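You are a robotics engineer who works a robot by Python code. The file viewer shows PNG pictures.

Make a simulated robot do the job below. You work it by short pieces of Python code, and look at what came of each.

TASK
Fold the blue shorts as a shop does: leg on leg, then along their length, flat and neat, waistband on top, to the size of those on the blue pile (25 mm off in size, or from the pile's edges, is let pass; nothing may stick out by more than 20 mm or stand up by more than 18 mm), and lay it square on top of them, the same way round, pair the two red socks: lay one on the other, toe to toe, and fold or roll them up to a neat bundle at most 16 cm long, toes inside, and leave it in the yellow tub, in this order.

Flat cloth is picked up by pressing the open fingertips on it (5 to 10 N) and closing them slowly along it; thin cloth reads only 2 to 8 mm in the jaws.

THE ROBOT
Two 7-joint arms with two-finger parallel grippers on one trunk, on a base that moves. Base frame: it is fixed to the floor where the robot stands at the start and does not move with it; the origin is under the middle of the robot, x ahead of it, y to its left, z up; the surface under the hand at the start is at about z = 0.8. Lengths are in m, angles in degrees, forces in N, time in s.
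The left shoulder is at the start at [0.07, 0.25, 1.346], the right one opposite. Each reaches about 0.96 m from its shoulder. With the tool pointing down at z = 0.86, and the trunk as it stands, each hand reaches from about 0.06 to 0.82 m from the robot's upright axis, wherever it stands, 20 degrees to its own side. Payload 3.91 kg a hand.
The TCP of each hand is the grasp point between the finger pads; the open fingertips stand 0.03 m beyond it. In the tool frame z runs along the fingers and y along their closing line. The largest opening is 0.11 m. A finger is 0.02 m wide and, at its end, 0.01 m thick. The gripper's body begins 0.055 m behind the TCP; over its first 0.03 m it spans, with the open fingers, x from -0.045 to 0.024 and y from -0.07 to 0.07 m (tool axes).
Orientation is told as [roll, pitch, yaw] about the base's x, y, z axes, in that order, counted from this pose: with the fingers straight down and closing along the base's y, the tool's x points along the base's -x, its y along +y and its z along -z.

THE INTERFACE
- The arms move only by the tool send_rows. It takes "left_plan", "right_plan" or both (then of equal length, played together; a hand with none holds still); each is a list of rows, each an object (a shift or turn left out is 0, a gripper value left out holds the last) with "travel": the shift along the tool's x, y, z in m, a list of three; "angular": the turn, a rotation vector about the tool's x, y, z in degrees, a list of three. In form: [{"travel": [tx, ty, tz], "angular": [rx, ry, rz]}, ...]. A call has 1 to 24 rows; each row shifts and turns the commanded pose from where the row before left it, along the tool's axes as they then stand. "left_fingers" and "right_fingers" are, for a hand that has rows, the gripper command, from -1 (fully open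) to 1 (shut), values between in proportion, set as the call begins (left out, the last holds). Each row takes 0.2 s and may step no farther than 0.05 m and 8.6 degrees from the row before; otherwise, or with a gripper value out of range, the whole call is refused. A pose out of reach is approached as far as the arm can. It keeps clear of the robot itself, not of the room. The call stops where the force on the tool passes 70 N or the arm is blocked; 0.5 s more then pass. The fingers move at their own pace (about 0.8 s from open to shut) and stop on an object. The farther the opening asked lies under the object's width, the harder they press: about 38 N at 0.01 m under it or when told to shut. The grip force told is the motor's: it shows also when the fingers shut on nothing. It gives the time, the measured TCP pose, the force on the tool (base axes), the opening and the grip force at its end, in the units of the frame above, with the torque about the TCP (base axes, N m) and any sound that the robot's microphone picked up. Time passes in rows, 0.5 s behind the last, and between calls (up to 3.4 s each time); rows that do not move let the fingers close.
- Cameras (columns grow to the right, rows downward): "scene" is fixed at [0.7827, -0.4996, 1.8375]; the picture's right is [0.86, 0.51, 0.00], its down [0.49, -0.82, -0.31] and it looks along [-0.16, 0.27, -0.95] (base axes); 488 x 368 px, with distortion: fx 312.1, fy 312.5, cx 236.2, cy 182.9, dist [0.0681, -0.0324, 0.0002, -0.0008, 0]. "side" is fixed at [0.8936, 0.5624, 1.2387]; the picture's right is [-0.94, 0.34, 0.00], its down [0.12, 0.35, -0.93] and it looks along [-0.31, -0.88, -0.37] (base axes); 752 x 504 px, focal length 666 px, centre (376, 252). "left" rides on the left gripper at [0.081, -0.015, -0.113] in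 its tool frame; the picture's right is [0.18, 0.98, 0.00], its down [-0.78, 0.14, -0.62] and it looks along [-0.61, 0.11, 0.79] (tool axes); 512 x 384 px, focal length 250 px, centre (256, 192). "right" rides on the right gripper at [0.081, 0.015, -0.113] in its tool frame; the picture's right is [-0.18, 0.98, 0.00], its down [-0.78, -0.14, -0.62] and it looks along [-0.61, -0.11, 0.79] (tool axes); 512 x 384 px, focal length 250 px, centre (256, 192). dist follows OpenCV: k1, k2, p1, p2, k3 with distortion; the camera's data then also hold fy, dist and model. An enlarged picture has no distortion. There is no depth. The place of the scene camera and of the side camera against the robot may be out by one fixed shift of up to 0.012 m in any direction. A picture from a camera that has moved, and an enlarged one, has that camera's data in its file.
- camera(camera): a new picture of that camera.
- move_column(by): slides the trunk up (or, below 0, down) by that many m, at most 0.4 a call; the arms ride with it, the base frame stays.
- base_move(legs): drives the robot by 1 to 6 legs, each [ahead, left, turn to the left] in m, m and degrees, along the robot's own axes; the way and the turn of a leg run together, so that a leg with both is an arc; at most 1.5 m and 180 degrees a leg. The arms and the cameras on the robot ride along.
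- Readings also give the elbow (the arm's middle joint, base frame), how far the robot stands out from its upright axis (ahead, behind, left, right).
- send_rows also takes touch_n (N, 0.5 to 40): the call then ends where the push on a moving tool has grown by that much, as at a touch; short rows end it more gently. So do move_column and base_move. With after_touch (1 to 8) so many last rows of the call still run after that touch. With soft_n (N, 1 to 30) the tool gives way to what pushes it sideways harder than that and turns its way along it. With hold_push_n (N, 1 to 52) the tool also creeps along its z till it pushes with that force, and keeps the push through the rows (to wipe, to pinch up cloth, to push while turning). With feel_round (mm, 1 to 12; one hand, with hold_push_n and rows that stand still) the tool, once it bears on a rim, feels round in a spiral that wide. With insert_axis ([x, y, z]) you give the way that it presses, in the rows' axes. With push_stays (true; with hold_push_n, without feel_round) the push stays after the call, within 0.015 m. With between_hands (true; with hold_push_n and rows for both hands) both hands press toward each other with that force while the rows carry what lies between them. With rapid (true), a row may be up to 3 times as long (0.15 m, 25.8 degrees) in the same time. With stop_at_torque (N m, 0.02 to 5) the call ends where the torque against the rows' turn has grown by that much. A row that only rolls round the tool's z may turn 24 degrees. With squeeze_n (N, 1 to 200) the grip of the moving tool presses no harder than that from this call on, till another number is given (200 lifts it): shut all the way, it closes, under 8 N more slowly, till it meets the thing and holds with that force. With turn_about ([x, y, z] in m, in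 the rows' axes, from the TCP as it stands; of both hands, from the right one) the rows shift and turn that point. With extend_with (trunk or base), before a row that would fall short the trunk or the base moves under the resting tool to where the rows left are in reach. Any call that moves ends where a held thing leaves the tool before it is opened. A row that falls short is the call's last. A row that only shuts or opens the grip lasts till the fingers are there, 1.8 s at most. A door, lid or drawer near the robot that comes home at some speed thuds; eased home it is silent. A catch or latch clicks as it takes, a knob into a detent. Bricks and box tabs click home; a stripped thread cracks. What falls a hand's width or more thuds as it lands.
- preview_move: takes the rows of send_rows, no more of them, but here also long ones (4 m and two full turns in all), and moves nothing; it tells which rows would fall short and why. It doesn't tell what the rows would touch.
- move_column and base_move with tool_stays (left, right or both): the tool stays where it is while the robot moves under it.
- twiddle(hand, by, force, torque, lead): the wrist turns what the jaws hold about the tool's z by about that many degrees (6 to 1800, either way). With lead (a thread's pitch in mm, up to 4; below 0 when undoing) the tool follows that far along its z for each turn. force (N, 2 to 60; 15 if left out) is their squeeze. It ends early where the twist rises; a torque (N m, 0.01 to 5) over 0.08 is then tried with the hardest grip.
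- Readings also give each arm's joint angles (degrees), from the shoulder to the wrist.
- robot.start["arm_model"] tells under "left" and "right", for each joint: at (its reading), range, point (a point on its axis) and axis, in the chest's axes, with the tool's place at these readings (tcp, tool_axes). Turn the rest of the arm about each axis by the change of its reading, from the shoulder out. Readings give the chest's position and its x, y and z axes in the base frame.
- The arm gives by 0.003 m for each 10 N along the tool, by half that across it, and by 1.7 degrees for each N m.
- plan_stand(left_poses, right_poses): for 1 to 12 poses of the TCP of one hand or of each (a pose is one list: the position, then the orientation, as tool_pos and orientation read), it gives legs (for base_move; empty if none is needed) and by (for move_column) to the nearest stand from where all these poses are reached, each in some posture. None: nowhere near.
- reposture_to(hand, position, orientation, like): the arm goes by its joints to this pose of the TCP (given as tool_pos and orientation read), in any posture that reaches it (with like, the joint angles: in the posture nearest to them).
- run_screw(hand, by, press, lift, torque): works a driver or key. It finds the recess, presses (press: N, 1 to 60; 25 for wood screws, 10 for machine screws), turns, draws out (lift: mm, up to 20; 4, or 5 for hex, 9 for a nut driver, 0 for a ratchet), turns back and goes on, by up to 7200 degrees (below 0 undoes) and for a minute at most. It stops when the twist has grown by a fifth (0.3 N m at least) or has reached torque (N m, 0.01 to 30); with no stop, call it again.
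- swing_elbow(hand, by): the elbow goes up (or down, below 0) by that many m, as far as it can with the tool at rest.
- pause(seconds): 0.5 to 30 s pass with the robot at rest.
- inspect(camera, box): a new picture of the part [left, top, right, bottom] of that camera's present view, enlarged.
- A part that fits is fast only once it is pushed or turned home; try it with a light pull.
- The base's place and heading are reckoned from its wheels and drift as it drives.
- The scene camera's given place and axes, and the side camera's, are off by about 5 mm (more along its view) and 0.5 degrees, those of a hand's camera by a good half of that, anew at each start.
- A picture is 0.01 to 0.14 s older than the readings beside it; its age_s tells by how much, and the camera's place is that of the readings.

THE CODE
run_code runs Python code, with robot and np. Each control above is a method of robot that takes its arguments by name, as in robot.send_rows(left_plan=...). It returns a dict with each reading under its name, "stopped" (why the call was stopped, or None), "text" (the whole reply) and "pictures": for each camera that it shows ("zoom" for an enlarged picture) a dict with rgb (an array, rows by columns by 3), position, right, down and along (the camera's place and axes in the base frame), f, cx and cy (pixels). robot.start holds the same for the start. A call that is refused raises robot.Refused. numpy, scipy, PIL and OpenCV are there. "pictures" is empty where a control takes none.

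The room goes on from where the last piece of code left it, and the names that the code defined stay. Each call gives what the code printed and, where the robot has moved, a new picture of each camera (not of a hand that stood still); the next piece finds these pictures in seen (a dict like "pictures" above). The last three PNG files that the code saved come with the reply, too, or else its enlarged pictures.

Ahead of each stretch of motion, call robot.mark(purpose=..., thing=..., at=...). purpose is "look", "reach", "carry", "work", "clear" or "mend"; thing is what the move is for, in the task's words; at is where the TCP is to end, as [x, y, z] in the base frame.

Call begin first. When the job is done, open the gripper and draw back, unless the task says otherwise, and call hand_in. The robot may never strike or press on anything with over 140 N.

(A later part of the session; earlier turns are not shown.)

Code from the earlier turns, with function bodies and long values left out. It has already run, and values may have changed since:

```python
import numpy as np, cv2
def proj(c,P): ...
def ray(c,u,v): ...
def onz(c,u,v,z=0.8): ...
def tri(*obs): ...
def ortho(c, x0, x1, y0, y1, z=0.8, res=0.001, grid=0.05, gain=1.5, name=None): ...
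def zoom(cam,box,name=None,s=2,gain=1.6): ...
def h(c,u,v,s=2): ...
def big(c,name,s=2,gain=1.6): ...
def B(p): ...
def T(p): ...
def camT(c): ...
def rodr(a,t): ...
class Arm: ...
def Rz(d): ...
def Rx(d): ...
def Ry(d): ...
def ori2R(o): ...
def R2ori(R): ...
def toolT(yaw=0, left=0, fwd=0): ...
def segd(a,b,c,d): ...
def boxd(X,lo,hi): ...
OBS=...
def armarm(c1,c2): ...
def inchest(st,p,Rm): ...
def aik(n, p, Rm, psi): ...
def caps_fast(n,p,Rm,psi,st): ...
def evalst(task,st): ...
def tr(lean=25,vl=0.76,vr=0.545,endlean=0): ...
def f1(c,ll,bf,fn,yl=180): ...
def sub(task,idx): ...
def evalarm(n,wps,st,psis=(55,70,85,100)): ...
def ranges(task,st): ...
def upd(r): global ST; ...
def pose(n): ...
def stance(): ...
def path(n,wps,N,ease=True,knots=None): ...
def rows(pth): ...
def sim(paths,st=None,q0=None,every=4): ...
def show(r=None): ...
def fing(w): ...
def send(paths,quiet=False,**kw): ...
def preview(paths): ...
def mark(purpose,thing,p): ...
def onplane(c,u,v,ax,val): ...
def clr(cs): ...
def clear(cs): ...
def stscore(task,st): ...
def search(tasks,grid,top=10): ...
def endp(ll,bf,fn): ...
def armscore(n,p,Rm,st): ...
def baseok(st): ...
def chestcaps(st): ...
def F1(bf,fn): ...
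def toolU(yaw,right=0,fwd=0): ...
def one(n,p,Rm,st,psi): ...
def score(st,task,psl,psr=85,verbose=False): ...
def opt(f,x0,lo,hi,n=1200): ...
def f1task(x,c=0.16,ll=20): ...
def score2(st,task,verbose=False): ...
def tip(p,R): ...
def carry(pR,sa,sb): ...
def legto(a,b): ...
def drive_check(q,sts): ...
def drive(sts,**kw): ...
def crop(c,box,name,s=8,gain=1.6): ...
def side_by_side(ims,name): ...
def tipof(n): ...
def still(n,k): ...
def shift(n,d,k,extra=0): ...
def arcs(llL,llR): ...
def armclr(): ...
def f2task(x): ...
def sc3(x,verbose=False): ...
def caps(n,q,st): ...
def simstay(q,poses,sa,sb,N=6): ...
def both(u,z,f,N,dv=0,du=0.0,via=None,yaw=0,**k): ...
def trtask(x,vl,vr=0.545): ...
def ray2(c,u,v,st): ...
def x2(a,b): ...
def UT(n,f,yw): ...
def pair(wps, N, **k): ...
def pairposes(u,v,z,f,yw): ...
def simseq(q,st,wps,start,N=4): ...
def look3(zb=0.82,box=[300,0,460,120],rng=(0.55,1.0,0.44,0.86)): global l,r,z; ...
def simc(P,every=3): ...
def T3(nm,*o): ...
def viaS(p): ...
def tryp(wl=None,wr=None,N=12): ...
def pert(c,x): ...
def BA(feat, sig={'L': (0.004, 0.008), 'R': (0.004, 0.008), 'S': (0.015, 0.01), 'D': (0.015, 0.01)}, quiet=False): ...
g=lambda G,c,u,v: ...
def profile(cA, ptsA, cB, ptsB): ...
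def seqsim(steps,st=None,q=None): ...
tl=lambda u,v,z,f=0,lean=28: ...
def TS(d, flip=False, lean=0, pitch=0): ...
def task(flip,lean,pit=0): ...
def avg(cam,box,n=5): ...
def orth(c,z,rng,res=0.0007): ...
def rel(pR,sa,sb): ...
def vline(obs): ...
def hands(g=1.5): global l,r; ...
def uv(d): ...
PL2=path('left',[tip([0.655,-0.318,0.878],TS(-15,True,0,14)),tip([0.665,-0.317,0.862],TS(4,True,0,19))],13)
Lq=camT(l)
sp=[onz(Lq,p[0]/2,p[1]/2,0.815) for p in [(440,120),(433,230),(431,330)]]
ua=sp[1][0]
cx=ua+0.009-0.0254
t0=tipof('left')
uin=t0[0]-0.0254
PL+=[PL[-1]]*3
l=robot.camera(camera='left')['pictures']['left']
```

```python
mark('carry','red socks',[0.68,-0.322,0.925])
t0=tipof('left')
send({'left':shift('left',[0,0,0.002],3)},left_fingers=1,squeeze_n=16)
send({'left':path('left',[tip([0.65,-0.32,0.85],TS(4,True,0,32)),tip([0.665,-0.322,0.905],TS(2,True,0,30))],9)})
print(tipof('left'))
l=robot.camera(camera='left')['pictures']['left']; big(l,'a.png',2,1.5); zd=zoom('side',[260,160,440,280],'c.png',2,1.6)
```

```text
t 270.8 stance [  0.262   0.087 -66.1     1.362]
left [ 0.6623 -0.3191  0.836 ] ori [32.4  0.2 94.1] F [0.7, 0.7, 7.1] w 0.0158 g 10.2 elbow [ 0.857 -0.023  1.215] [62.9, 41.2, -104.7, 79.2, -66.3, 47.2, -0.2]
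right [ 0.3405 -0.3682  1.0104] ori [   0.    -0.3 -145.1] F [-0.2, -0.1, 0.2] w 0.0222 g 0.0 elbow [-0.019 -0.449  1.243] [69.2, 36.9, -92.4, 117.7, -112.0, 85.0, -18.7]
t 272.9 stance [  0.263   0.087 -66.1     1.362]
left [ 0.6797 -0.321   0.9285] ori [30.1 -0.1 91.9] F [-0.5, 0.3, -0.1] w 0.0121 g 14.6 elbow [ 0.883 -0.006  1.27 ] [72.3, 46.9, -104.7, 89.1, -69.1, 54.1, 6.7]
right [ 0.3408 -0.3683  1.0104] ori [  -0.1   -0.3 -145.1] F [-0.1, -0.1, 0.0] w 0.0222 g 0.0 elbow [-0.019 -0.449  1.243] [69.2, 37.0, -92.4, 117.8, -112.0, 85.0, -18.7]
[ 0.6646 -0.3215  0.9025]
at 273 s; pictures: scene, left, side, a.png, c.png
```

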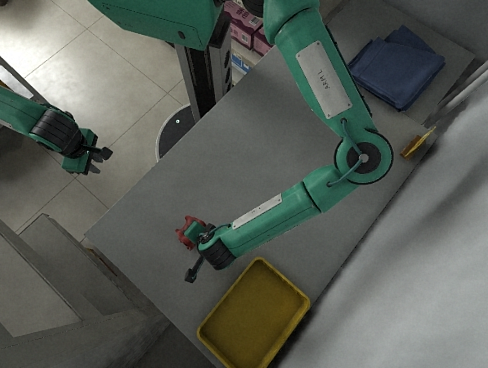

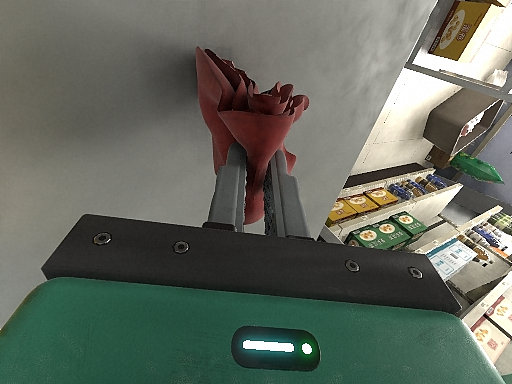

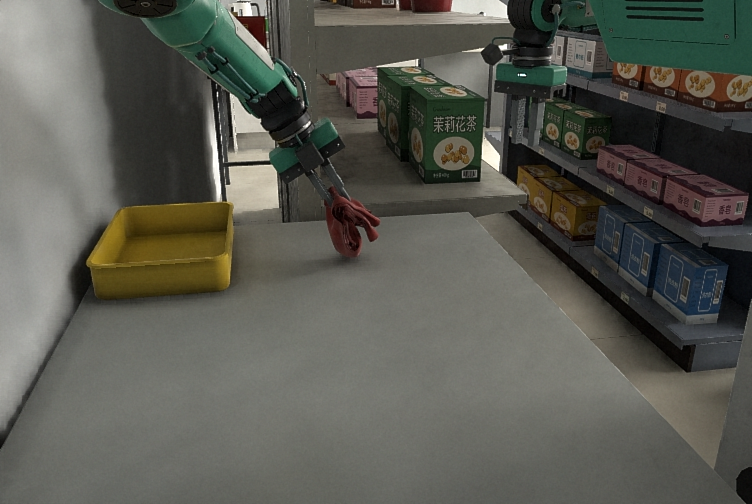

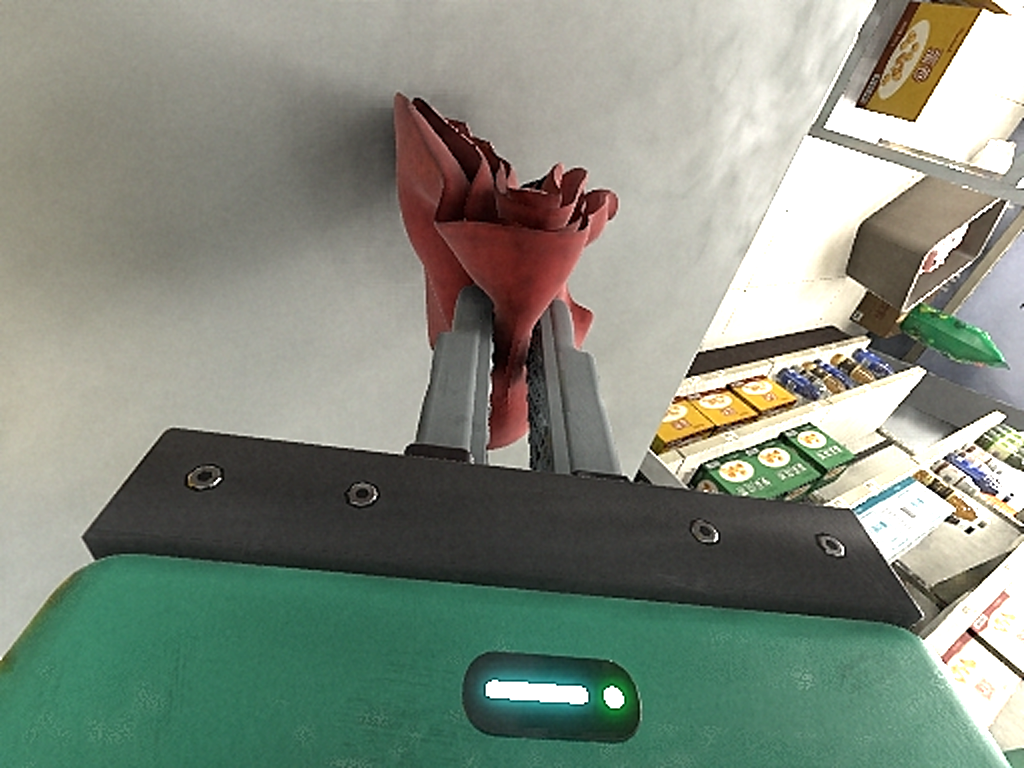

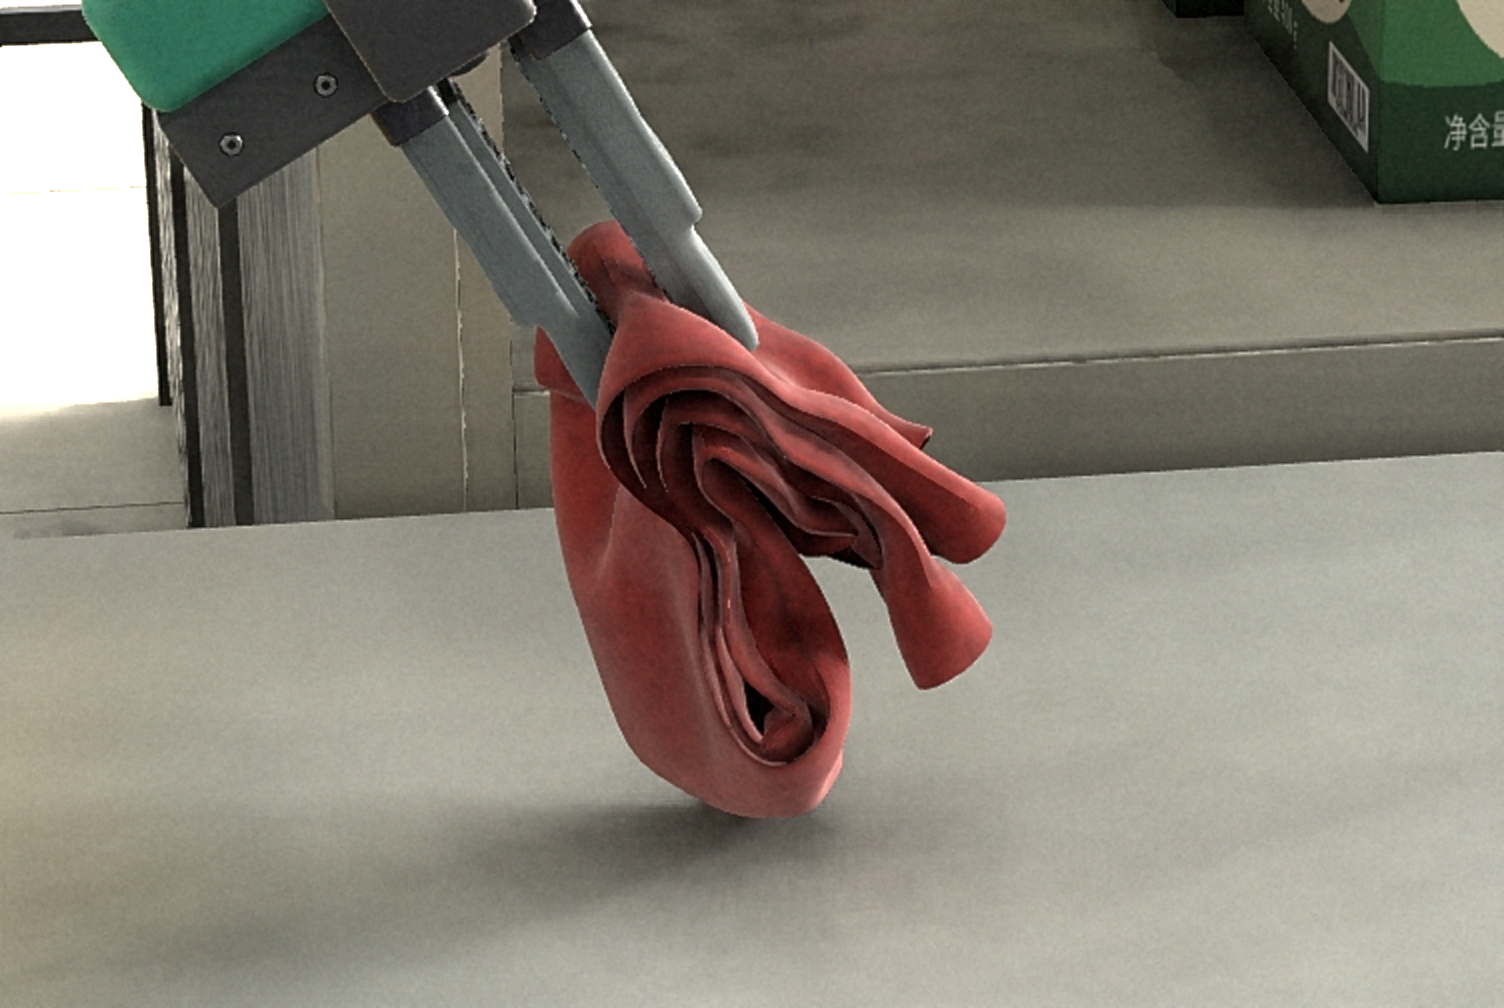

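```python
show()
sc=robot.camera(camera='scene')['pictures']['scene']; big(sc,'a.png',2,1.3)
sd=robot.camera(camera='side')['pictures']['side']; big(sd,'b.png',1.5,1.3)
l=robot.camera(camera='left')['pictures']['left']; big(l,'c.png',2,1.4)
```

```text
t 272.9 stance [  0.263   0.087 -66.1     1.362]
left [ 0.6797 -0.321   0.9285] ori [30.1 -0.1 91.9] F [-0.5, 0.3, -0.1] w 0.0121 g 14.6 elbow [ 0.883 -0.006  1.27 ] [72.3, 46.9, -104.7, 89.1, -69.1, 54.1, 6.7]
right [ 0.3408 -0.3683  1.0104] ori [  -0.1   -0.3 -145.1] F [-0.1, -0.1, 0.0] w 0.0222 g 0.0 elbow [-0.019 -0.449  1.243] [69.2, 37.0, -92.4, 117.8, -112.0, 85.0, -18.7]
at 273 s; pictures: a.png, b.png, c.png
```

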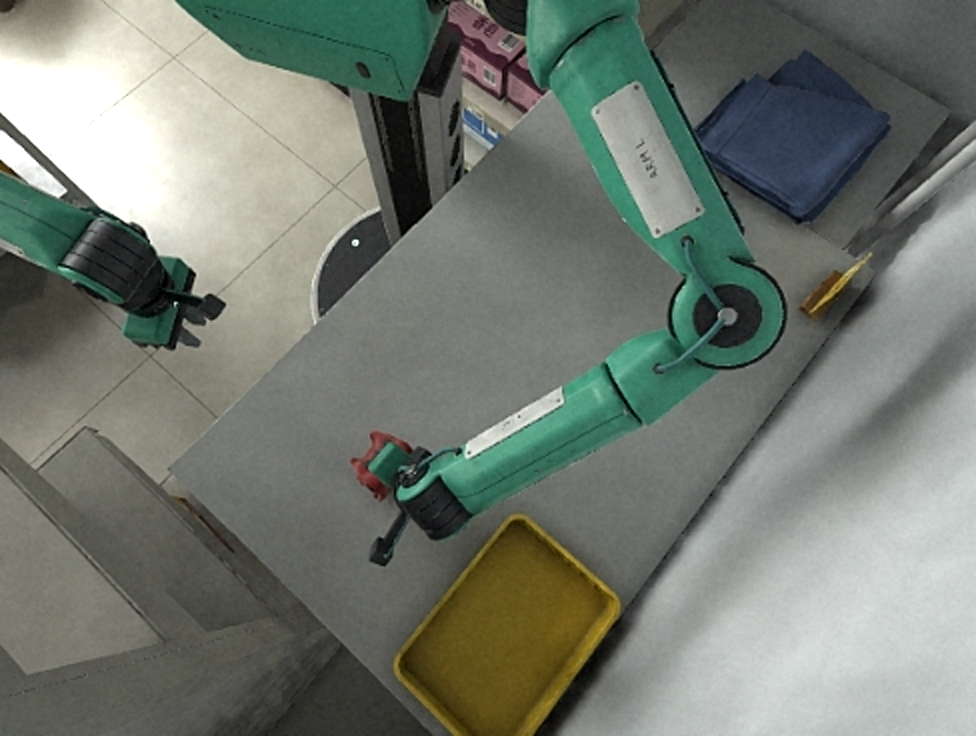

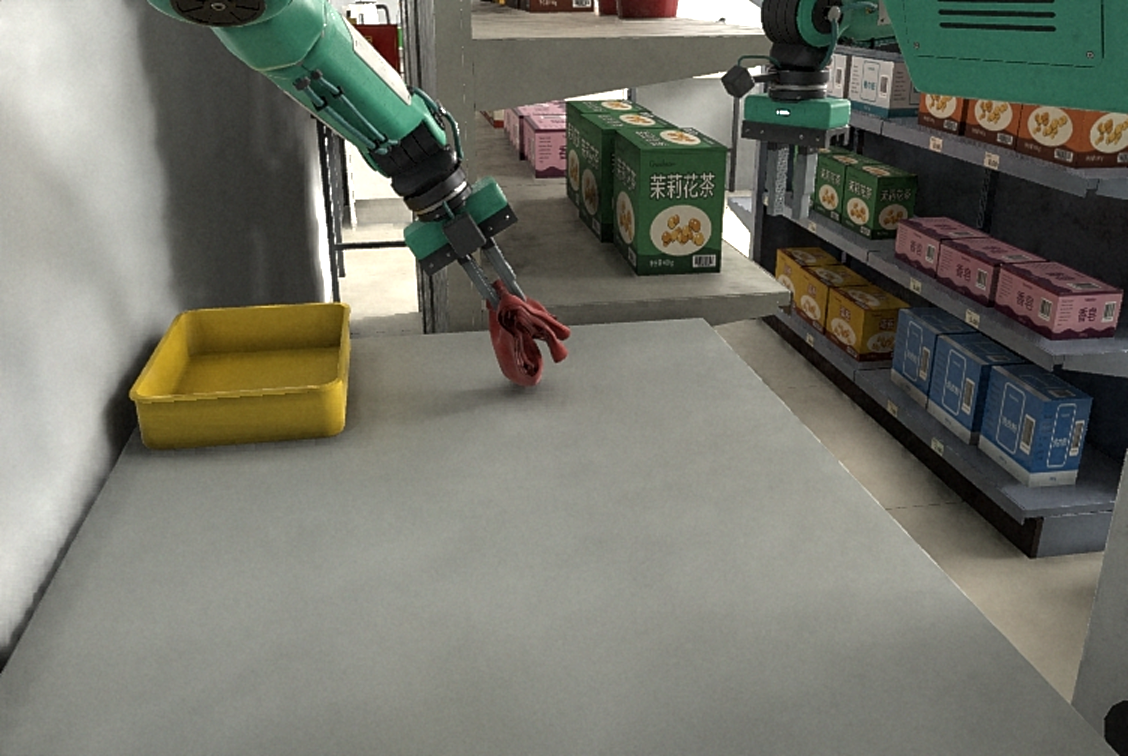

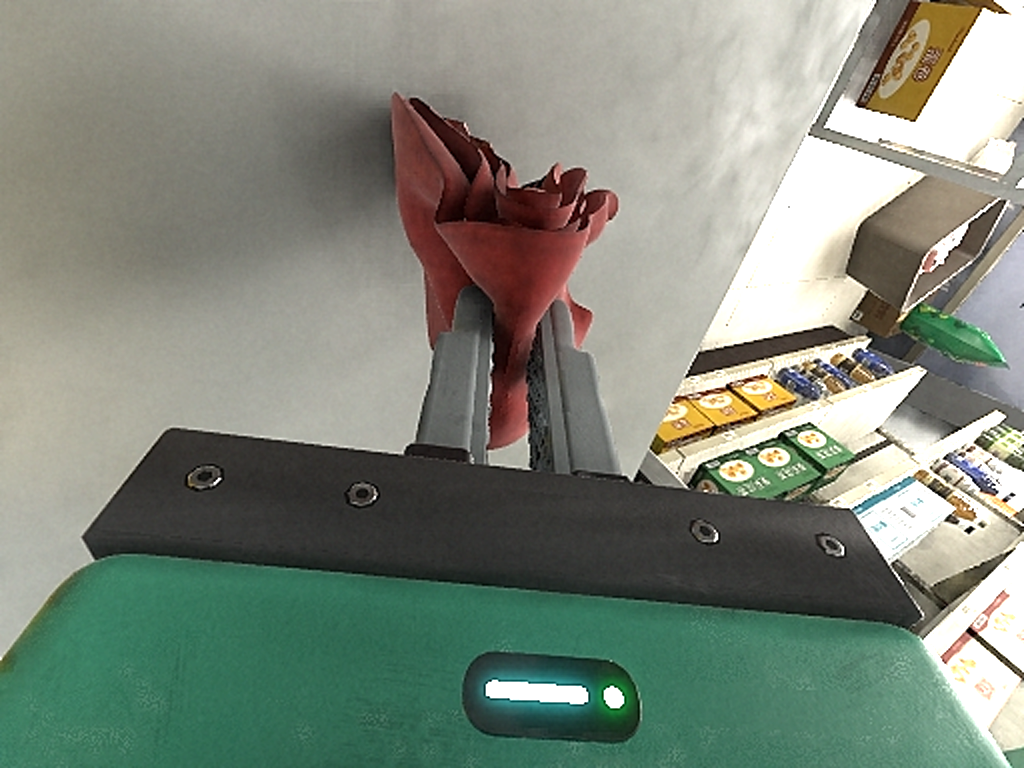

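```python
z1=zoom('side',[295,160,415,270],'a.png',1.5,1.6)
ortho(camT(sc),0.78,1.12,-0.62,-0.16,0.862,0.0006,0.05,1.5,'b.png')
z2=zoom('side',[70,180,250,310],'c.png',1.5,1.5)
import inspect as _i
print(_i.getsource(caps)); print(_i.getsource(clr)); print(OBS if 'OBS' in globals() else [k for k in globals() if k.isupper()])
```

```text
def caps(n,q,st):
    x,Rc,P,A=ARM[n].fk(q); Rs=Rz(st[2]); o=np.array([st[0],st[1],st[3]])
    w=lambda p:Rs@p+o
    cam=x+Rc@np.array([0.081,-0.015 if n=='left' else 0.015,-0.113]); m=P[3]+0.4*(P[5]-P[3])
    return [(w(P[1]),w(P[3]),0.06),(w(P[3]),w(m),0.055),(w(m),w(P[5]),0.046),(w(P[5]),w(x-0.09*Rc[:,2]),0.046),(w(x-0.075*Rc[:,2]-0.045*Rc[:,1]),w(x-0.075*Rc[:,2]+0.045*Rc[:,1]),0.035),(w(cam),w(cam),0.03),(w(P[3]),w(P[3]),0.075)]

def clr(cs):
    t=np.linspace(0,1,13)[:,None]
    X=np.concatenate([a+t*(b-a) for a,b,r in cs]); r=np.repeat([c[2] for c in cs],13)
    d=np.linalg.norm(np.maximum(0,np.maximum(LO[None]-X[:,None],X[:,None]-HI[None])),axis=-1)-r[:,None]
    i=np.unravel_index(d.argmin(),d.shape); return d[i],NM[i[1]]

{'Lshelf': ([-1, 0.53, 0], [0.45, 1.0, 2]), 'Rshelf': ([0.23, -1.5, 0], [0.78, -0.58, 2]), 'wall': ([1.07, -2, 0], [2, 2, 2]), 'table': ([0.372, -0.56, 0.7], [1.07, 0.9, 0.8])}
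at 273 s; pictures: a.png, b.png, c.png
```

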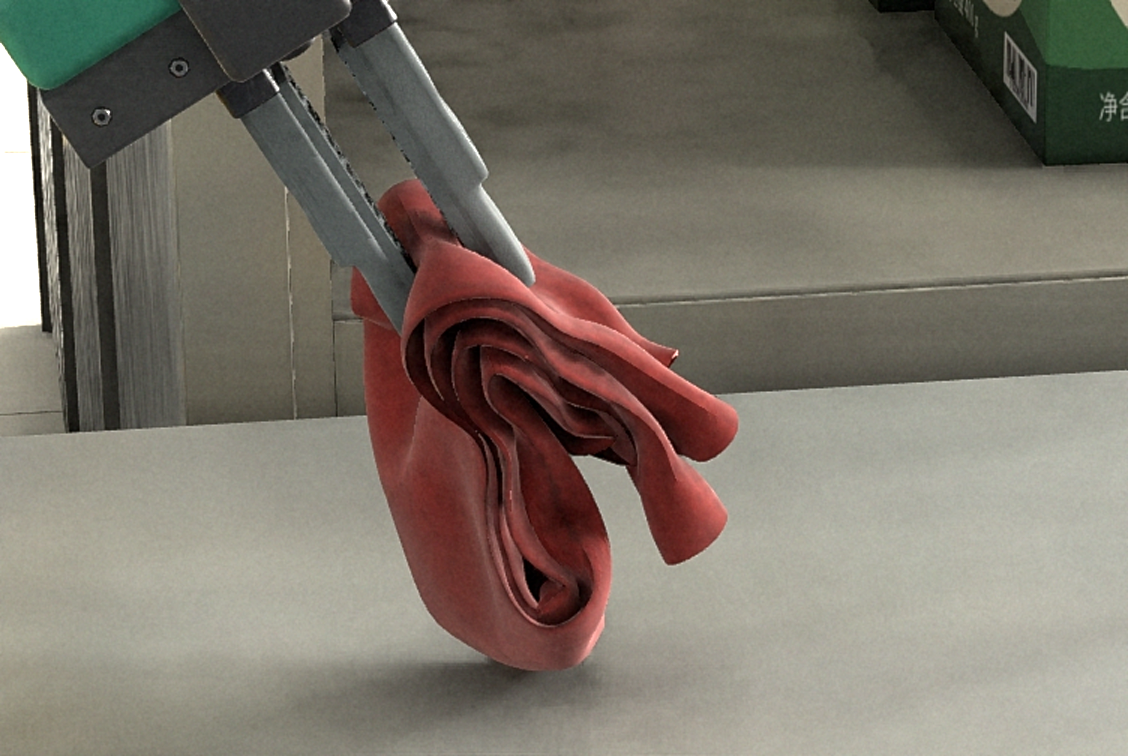

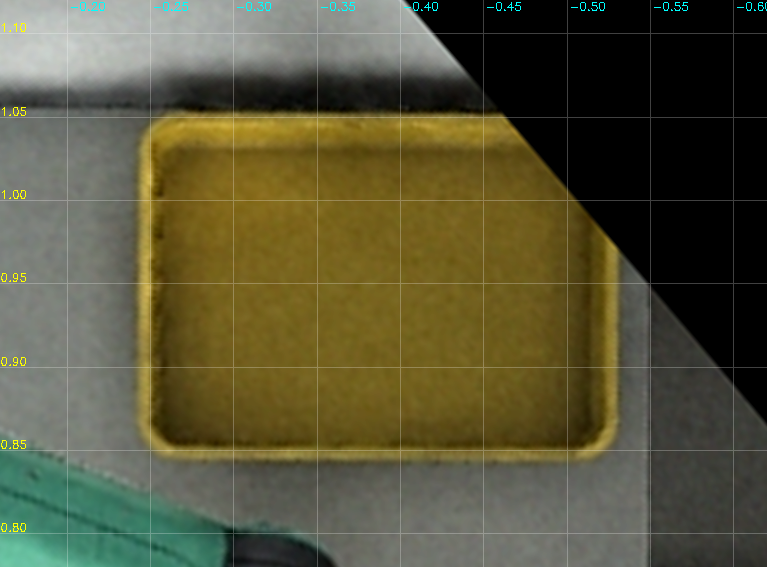

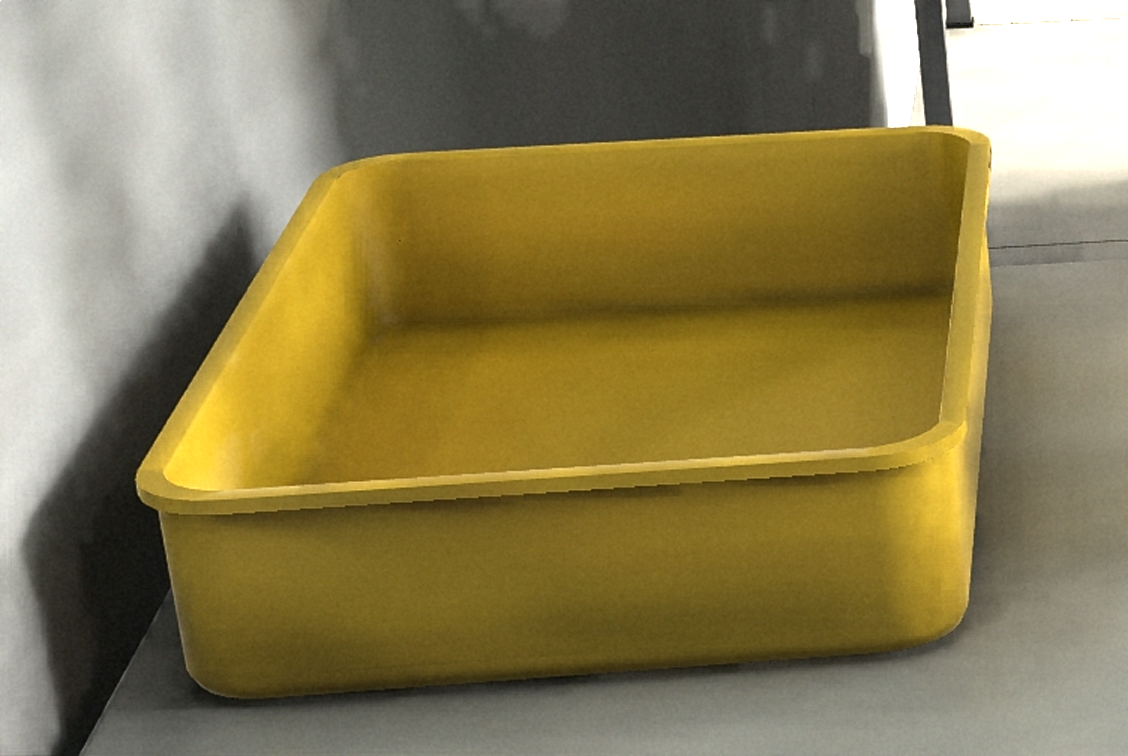

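```python
print([ (j['range']) for j in robot.start['arm_model']['left']['joints']] if 'joints' in robot.start['arm_model']['left'] else robot.start['arm_model']['left'])
def tubclr(p,R,w=0.03):
    # gripper body and fingers against the tub's walls (left-hand frame)
    pts=[]
    for zz in (-0.055,-0.085,-0.11):
        for xx in np.linspace(-0.045,0.024,5):
            for yy in np.linspace(-0.07,0.07,15): pts.append([xx,yy,zz])
    for zz in np.linspace(-0.055,0.03,8):
        for s in(-1,1): pts.append([0,s*(w/2+0.015),zz])
    X=p+np.array(pts)@R.T
    walls=[([0.843,-0.525,0.8],[0.856,-0.233,0.865]),([1.038,-0.525,0.8],[1.055,-0.233,0.865]),([0.843,-0.247,0.8],[1.055,-0.233,0.865]),([0.843,-0.528,0.8],[1.055,-0.508,0.865])]
    return min(np.linalg.norm(np.maximum(0,np.maximum(np.array(a)-X,X-np.array(b))),axis=1).min() for a,b in walls)
for d,ln,pt in [(90,0,30),(90,5,30),(85,8,28)]:
    print(d,ln,pt)
    W=[tip([0.70,-0.335,0.975],TS(15,True,0,30)),tip([0.84,-0.41,1.0],TS(55,True,ln/2,30)),tip([0.935,-0.445,0.96],TS(d,True,ln,pt)),tip([0.935,-0.44,0.90],TS(d,True,ln,pt)),tip([0.935,-0.39,0.875],TS(d,True,ln,pt)),tip([0.935,-0.355,0.83],TS(d,True,ln,pt-8))]
    seqsim([{'left':w} for w in W]); print([round(tubclr(*w),3) for w in W])
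```

```text
{'at': [76.89, 19.26, -87.65, 104.65, -102.2, 91.34, -95.1], 'range': [[-66.0, 170.0], [-23.0, 147.0], [-147.0, 147.0], [2.0, 144.0], [-164.0, 164.0], [-115.0, 115.0], [-172.0, 172.0]], 'point': [[0.0655, 0.1764, 0.0003], [0.0655, 0.252, 0.0002], [0.1759, 0.2915, -0.0252], [0.4402, 0.3649, -0.0851], [0.4699, 0.2486, -0.0867], [0.4918, -0.002, -0.0811], [0.4917, -0.002, -0.1361]], 'axis': [[0.0, -1.0, 0.0015], [0.2236, 0.0014, 0.9747], [-0.9202, -0.3295, 0.2116], [-0.2102, -0.0402, -0.9768], [-0.087, 0.996, -0.0223], [0.9962, 0.0869, -0.0017], [0.0018, -0.001, 1.0]], 'slides': [False, False, False, False, False, False, False], 'tcp': [0.4915, -0.0018, -0.2711], 'tool_axes': [[-1.0, 0.002, 0.0018], [0.002, 1.0, 0.001], [-0.0018, 0.001, -1.0]]}
90 0 30
l e0.000 el[0.9  0.02 1.31] 0.093 wall q[  78   53 -104   94  -68   54   19] | r e0.000 el[-0.02 -0.45  1.25] 0.144 Rshelf q[  69   37  -92  118 -112   85  -19] aa 0.221
l e0.000 el[0.91 0.03 1.32] 0.085 wall q[  82   54 -104   80  -70   45   47] | r e0.000 el[-0.02 -0.45  1.25] 0.144 Rshelf q[  69   37  -92  118 -112   85  -19] aa 0.256
l e0.000 el[ 0.89 -0.01  1.32] 0.024 wall q[  83   48 -112   69  -81   33   84] | r e0.000 el[-0.02 -0.45  1.25] 0.144 Rshelf q[  69   37  -92  118 -112   85  -19] aa 0.380
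l e0.000 el[ 0.88 -0.02  1.29] 0.024 wall q[  76   46 -111   64  -79   28   80] | r e0.000 el[-0.02 -0.45  1.25] 0.144 Rshelf q[  69   37  -92  118 -112   85  -19] aa 0.380
l e0.000 el[0.9  0.02 1.28] 0.024 wall q[  75   51 -114   70  -83   24   83] | r e0.000 el[-0.02 -0.45  1.25] 0.144 Rshelf q[  69   37  -92  118 -112   85  -19] aa 0.380
l e0.000 el[0.89 0.01 1.27] 0.024 wall q[  73   49 -116   67  -82   28   82] | r e0.000 el[-0.02 -0.45  1.25] 0.144 Rshelf q[  69   37  -92  118 -112   85  -19] aa 0.380
[np.float64(0.151), np.float64(0.12), np.float64(0.112), np.float64(0.065), np.float64(0.059), np.float64(0.021)]
90 5 30
l e0.000 el[0.9  0.02 1.31] 0.093 wall q[  78   53 -104   94  -68   54   19] | r e0.000 el[-0.02 -0.45  1.25] 0.144 Rshelf q[  69   37  -92  118 -112   85  -19] aa 0.221
l e0.000 el[0.91 0.03 1.33] 0.088 wall q[  83   54 -105   82  -73   42   50] | r e0.000 el[-0.02 -0.45  1.25] 0.144 Rshelf q[  69   37  -92  118 -112   85  -19] aa 0.256
l e0.000 el[ 0.89 -0.01  1.33] 0.037 wall q[  84   48 -115   72  -94   32   98] | r e0.000 el[-0.02 -0.45  1.25] 0.144 Rshelf q[  69   37  -92  118 -112   85  -19] aa 0.380
l e0.000 el[ 0.88 -0.02  1.29] 0.037 wall q[  78   45 -115   67  -93   26   96] | r e0.000 el[-0.02 -0.45  1.25] 0.144 Rshelf q[  69   37  -92  118 -112   85  -19] aa 0.380
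l e0.000 el[0.9  0.01 1.29] 0.037 wall q[  77   50 -118   73 -101   22  102] | r e0.000 el[-0.02 -0.45  1.25] 0.144 Rshelf q[  69   37  -92  118 -112   85  -19] aa 0.380
l e0.000 el[0.89 0.   1.28] 0.037 wall q[  75   49 -119   70  -96   26   98] | r e0.000 el[-0.02 -0.45  1.25] 0.144 Rshelf q[  69   37  -92  118 -112   85  -19] aa 0.380
[np.float64(0.151), np.float64(0.12), np.float64(0.112), np.float64(0.065), np.float64(0.052), np.float64(0.019)]
85 8 28
l e0.000 el[0.9  0.02 1.31] 0.093 wall q[  78   53 -104   94  -68   54   19] | r e0.000 el[-0.02 -0.45  1.25] 0.144 Rshelf q[  69   37  -92  118 -112   85  -19] aa 0.221
l e0.000 el[0.91 0.03 1.33] 0.087 wall q[  83   55 -106   84  -76   41   53] | r e0.000 el[-0.02 -0.45  1.25] 0.144 Rshelf q[  69   37  -92  118 -112   85  -19] aa 0.255
l e0.000 el[ 0.89 -0.01  1.33] 0.038 wall q[  84   48 -114   72  -95   34   94] | r e0.000 el[-0.02 -0.45  1.25] 0.144 Rshelf q[  69   37  -92  118 -112   85  -19] aa 0.379
l e0.000 el[ 0.88 -0.03  1.29] 0.038 wall q[  78   45 -115   67  -94   28   93] | r e0.000 el[-0.02 -0.45  1.25] 0.144 Rshelf q[  69   37  -92  118 -112   85  -19] aa 0.380
l e0.000 el[0.9  0.01 1.29] 0.038 wall q[  77   50 -117   73 -102   25   99] | r e0.000 el[-0.02 -0.45  1.25] 0.144 Rshelf q[  69   37  -92  118 -112   85  -19] aa 0.380
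l e0.000 el[0.89 0.   1.28] 0.038 wall q[  75   48 -119   70  -99   29   97] | r e0.000 el[-0.02 -0.45  1.25] 0.144 Rshelf q[  69   37  -92  118 -112   85  -19] aa 0.380
[np.float64(0.151), np.float64(0.12), np.float64(0.115), np.float64(0.064), np.float64(0.056), np.float64(0.018)]
at 273 s; pictures: none, as the robot has not moved
```

```python
Rt=TS(90,True,4,30)
W=[tip([0.685,-0.33,0.965],TS(12,True,0,30)),tip([0.78,-0.375,1.005],TS(45,True,2,30)),tip([0.895,-0.415,0.998],TS(80,True,4,30)),tip([0.935,-0.425,0.965],Rt),tip([0.937,-0.425,0.915],Rt)]
P={'left':path('left',W,22)}
simc(P,3); preview(P)
print(np.round([p+0.03*R[:,2] for p,R in P['left']],3))
```

```text
0 | l e0.000 el[ 0.88 -0.01  1.27] 0.111 wall q[  72   46 -105   88  -69   54    6] | r e0.000 el[-0.02 -0.45  1.25] 0.144 Rshelf q[  69   37  -92  118 -112   85  -19] aa 0.220
 3 | l e0.000 el[0.9  0.01 1.3 ] 0.096 wall q[  77   51 -104   94  -69   54   17] | r e0.000 el[-0.02 -0.45  1.25] 0.144 Rshelf q[  69   37  -92  118 -112   85  -19] aa 0.220
 6 | l e0.000 el[0.91 0.04 1.32] 0.088 wall q[  80   55 -104   95  -71   50   30] | r e0.000 el[-0.02 -0.45  1.25] 0.144 Rshelf q[  69   37  -92  118 -112   85  -19] aa 0.251
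 9 | l e0.000 el[0.91 0.05 1.33] 0.084 wall q[  82   57 -105   93  -74   46   43] | r e0.000 el[-0.02 -0.45  1.25] 0.144 Rshelf q[  69   37  -92  118 -112   85  -19] aa 0.292
12 | l e0.000 el[0.91 0.05 1.33] 0.084 wall q[  84   57 -107   91  -79   41   57] | r e0.000 el[-0.02 -0.45  1.25] 0.144 Rshelf q[  69   37  -92  118 -112   85  -19] aa 0.334
15 | l e0.000 el[0.91 0.04 1.34] 0.084 wall q[  85   56 -109   88  -86   37   74] | r e0.000 el[-0.02 -0.45  1.25] 0.144 Rshelf q[  69   37  -92  118 -112   85  -19] aa 0.377
18 | l e0.000 el[0.91 0.03 1.34] 0.049 wall q[  86   54 -111   81  -93   35   90] | r e0.000 el[-0.02 -0.45  1.25] 0.144 Rshelf q[  69   37  -92  118 -112   85  -19] aa 0.380
21 | l e0.000 el[0.9 0.  1.3] 0.032 wall q[  79   50 -112   72  -94   29   95] | r e0.000 el[-0.02 -0.45  1.25] 0.144 Rshelf q[  69   37  -92  118 -112   85  -19] aa 0.380
22 | l e0.000 el[ 0.89 -0.    1.3 ] 0.032 wall q[  78   49 -112   71  -94   28   95] | r e0.000 el[-0.02 -0.45  1.25] 0.144 Rshelf q[  69   37  -92  118 -112   85  -19] aa 0.380
left_plan max step 0.029 m 5.0 deg
every row is in reach
[[ 0.665 -0.321  0.903]
 [ 0.667 -0.322  0.913]
 [ 0.674 -0.325  0.938]
 [ 0.683 -0.329  0.962]
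 [ 0.694 -0.334  0.973]
 [ 0.706 -0.34   0.982]
 [ 0.72  -0.347  0.99 ]
 [ 0.734 -0.354  0.996]
 [ 0.749 -0.361  1.001]
 [ 0.764 -0.368  1.004]
 [ 0.779 -0.375  1.005]
 [ 0.794 -0.381  1.005]
 [ 0.809 -0.386  1.005]
 [ 0.824 -0.392  1.004]
 [ 0.839 -0.398  1.003]
 [ 0.855 -0.403  1.002]
 [ 0.872 -0.408  1.001]
 [ 0.889 -0.413  0.999]
 [ 0.91  -0.419  0.992]
 [ 0.932 -0.424  0.973]
 [ 0.936 -0.425  0.949]
 [ 0.937 -0.425  0.926]
 [ 0.937 -0.425  0.915]]
at 273 s; pictures: scene, side
```

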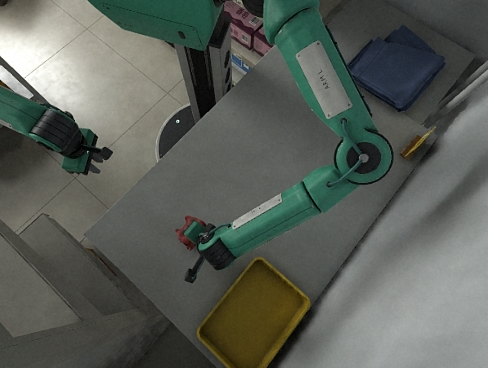

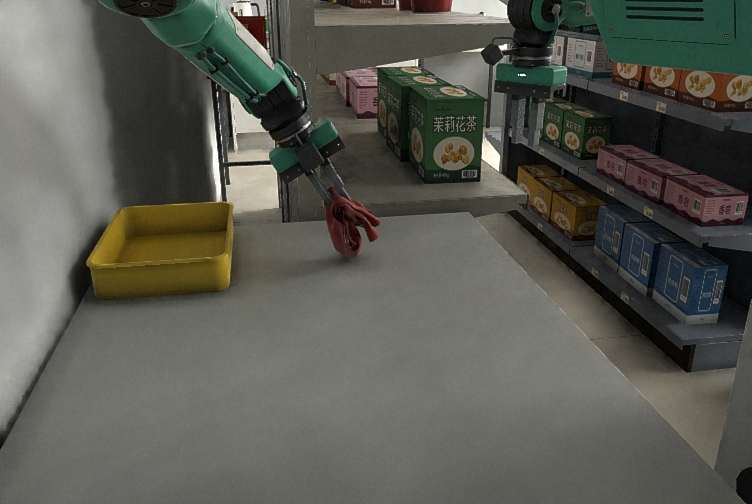

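```python
mark('carry','red socks bundle',W[-1][0])
send(P); armclr(); print(tipof('left'))
l=robot.camera(camera='left')['pictures']['left']; big(l,'c.png',2,1.4)
z1=zoom('side',[70,130,250,310],'a.png',1.5,1.6)
z2=zoom('scene',[185,245,320,368],'b.png',2,1.6)
```

```text
t 278.7 stance [  0.264   0.087 -66.1     1.362]
left [ 0.9349 -0.4099  0.9413] ori [  30.     3.7 -178. ] F [0.1, 0.1, 0.1] w 0.0112 g 14.1 elbow [0.892 0.004 1.302] [78.7, 49.5, -112.3, 71.8, -95.5, 28.5, 96.1]
right [ 0.3411 -0.3682  1.0103] ori [  -0.1   -0.3 -145.1] F [-0.1, 0.0, 0.2] w 0.0222 g 0.1 elbow [-0.019 -0.449  1.244] [69.2, 37.0, -92.4, 117.8, -112.1, 85.0, -18.6]
left (np.float64(0.03301355665197339), 'wall')
right (np.float64(0.14347352465162766), 'Rshelf')
[ 0.9371 -0.4249  0.9154]
at 279 s; pictures: scene, left, side, c.png, a.png, b.png
```

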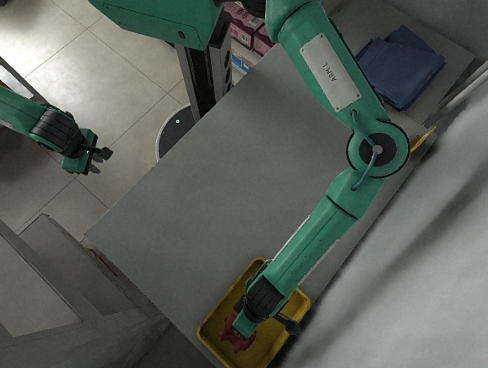

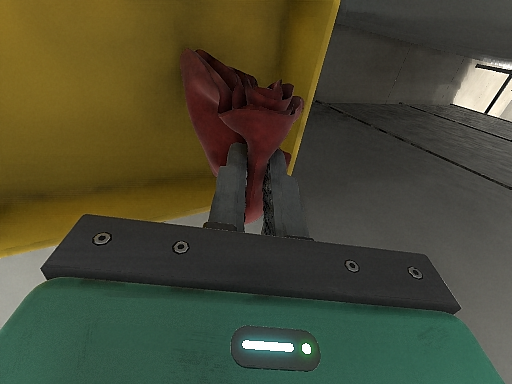

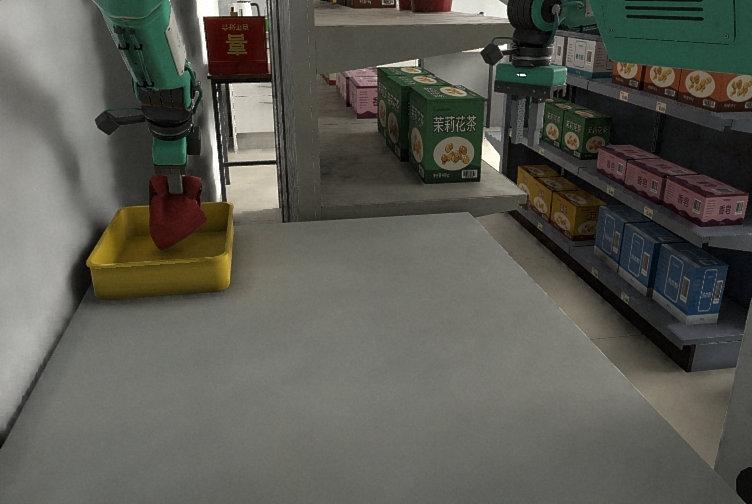

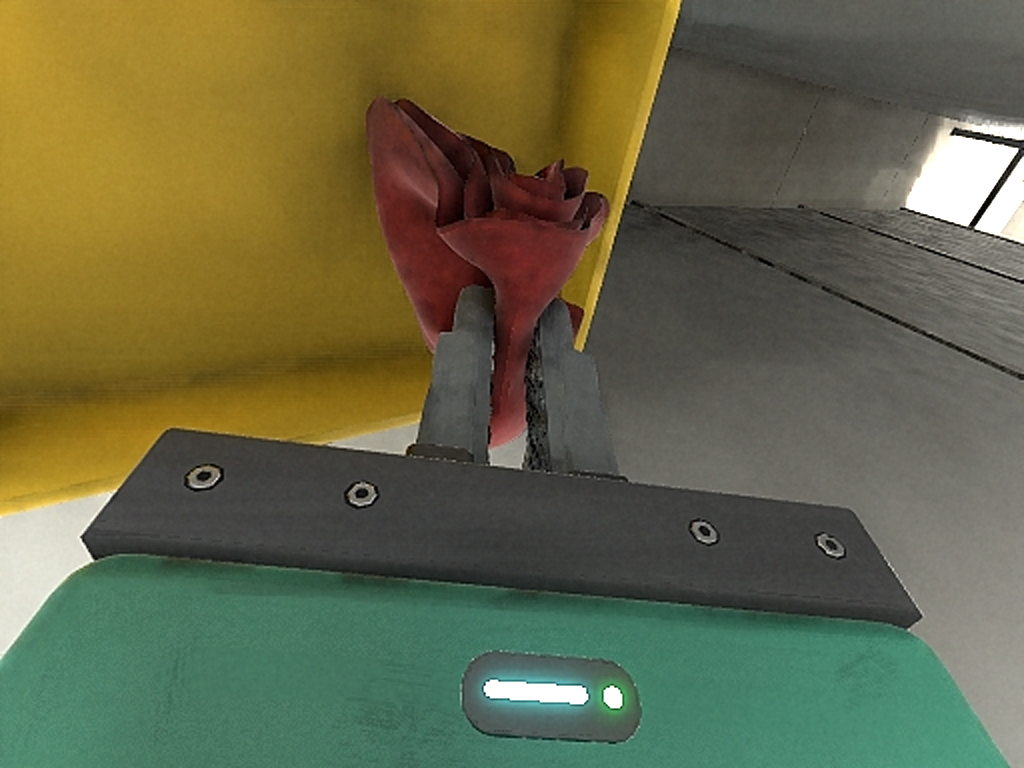

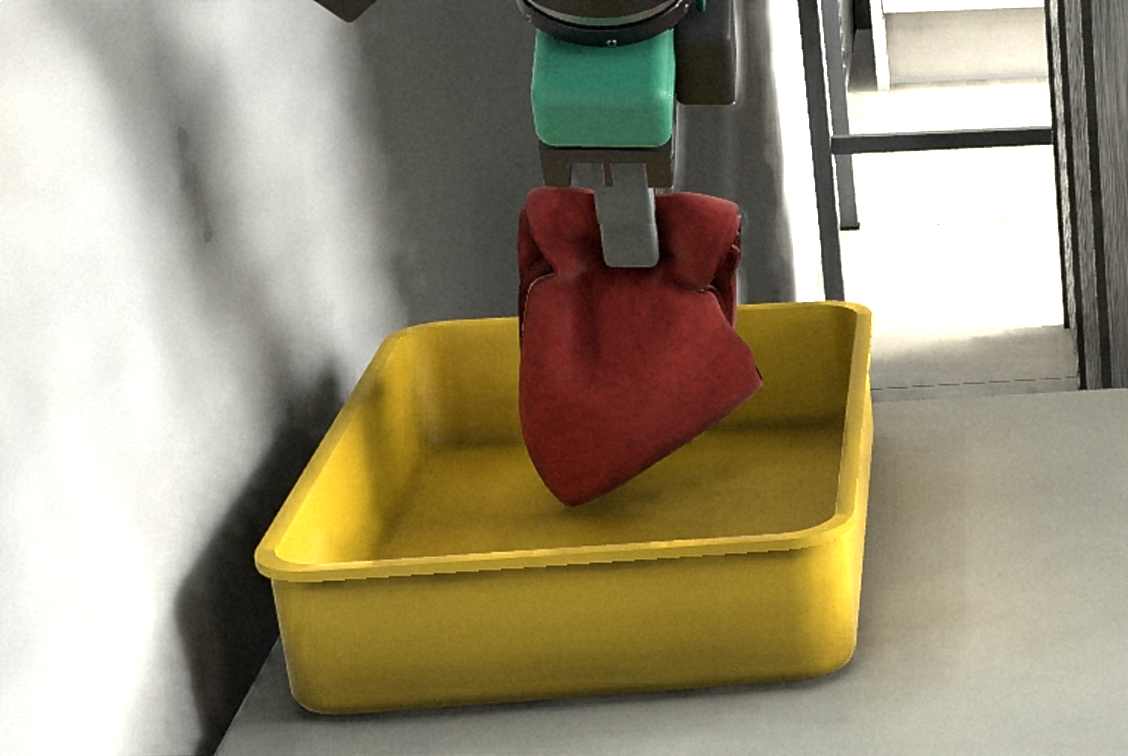

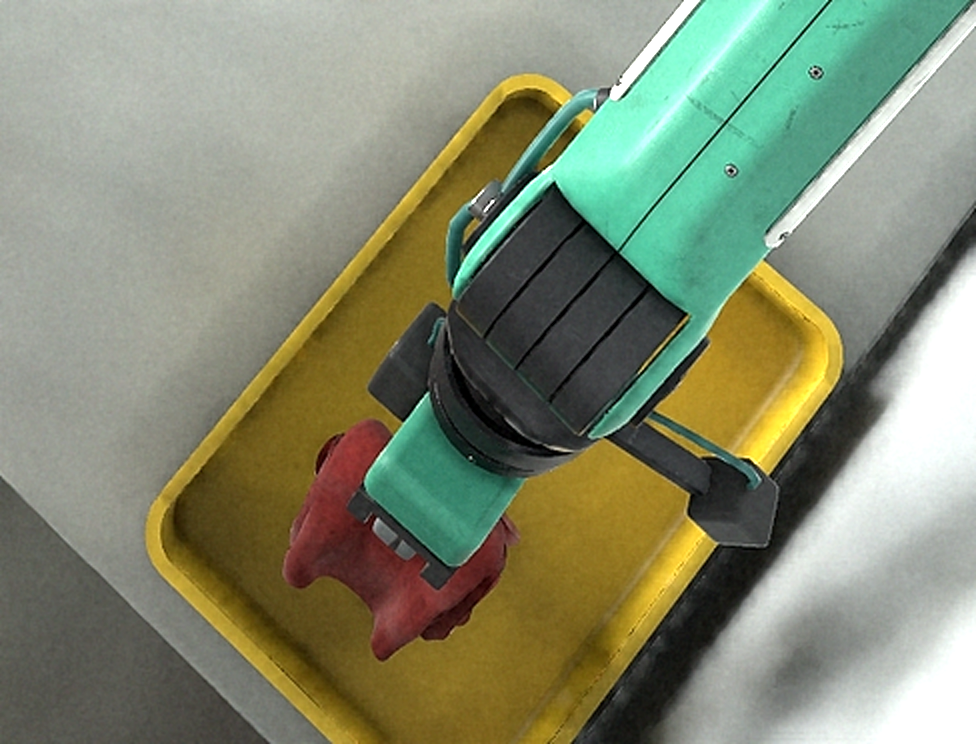

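```python
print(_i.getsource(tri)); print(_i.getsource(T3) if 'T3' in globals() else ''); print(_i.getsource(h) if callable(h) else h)
def tri2(obs):
    A=np.zeros((3,3)); b=np.zeros(3); L=[]
    for c,u,v in obs:
        c=camT(c); d=ray(c,u,v); d=d/np.linalg.norm(d); M=np.eye(3)-np.outer(d,d); A+=M; b+=M@c['position']; L.append((M,c['position']))
    x=np.linalg.solve(A,b); return np.round(x,4),[round(float(np.linalg.norm(M@(x-p))),4) for M,p in L]
print('heel',tri2([(l,380/2,99/2),(z1,570/1.5,505/1.5)]))
print('flap corner',tri2([(l,605/2,200/2),(z2,382/2,658/2)]))
print('rim -v', onz(camT(l),660/2,50/2,0.862),onz(camT(l),590/2,310/2,0.862),'floor edge',onz(camT(l),560/2,100/2,0.803),onz(camT(l),200/2,380/2,0.803))
```

```text
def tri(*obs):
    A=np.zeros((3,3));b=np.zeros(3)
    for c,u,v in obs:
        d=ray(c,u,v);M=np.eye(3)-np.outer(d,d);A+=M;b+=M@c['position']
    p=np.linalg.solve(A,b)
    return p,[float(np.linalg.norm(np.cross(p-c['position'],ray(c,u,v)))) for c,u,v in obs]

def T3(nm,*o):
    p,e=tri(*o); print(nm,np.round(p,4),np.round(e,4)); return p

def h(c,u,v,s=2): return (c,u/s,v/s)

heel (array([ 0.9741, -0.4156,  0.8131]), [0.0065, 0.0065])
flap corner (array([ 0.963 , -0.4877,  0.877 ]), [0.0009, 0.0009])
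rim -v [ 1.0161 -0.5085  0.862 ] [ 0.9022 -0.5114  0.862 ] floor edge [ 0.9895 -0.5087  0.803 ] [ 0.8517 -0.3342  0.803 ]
at 279 s; pictures: none, as the robot has not moved
```

```python
W=[tip([0.937,-0.418,0.900],TS(90,True,4,30)),tip([0.937,-0.383,0.883],TS(90,True,4,30)),tip([0.937,-0.348,0.857],TS(90,True,4,27)),tip([0.937,-0.326,0.831],TS(90,True,4,22))]
P={'left':path('left',W,14)}
cl=[round(float(tubclr(*w)),3) for w in P['left']]; print(cl)
simc(P,7)
if min(cl)>0.012:
    mark('carry','red socks bundle',W[-1][0])
    send(P); print(tipof('left'))
    l=robot.camera(camera='left')['pictures']['left']; big(l,'c.png',2,1.8)
    z1=zoom('side',[70,150,250,310],'a.png',1.5,1.6)
    z2=zoom('scene',[185,245,320,368],'b.png',2,1.6)
```

```text
[0.087, 0.085, 0.08, 0.074, 0.07, 0.066, 0.062, 0.057, 0.049, 0.041, 0.034, 0.028, 0.023, 0.018, 0.016]
 0 | l e0.000 el[ 0.89 -0.    1.3 ] 0.033 wall q[  78   49 -112   71  -95   29   95] | r e0.000 el[-0.02 -0.45  1.25] 0.143 Rshelf q[  69   37  -92  118 -112   85  -19] aa 0.380
 7 | l e0.000 el[0.9  0.03 1.29] 0.032 wall q[  75   53 -114   75  -99   24   99] | r e0.000 el[-0.02 -0.45  1.25] 0.143 Rshelf q[  69   37  -92  118 -112   85  -19] aa 0.380
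14 | l e0.000 el[0.9  0.03 1.28] 0.032 wall q[  73   53 -117   74  -98   27   98] | r e0.000 el[-0.02 -0.45  1.25] 0.143 Rshelf q[  69   37  -92  118 -112   85  -19] aa 0.380
t 282.5 stance [  0.264   0.087 -66.1     1.361]
left [ 0.9345 -0.3144  0.8595] ori [  22.3    3.6 -178.2] F [0.0, -0.3, 0.7] w 0.0112 g 14.5 elbow [0.899 0.04  1.281] [73.2, 53.9, -116.4, 75.4, -99.5, 26.9, 98.5]
right [ 0.3411 -0.368   1.0105] ori [   0.    -0.3 -145.1] F [-0.1, 0.0, 0.2] w 0.0222 g 0.0 elbow [-0.019 -0.449  1.243] [69.2, 37.0, -92.4, 117.8, -112.0, 85.0, -18.7]
[ 0.9366 -0.3258  0.8318]
at 284 s; pictures: scene, left, side, c.png, a.png, b.png
```

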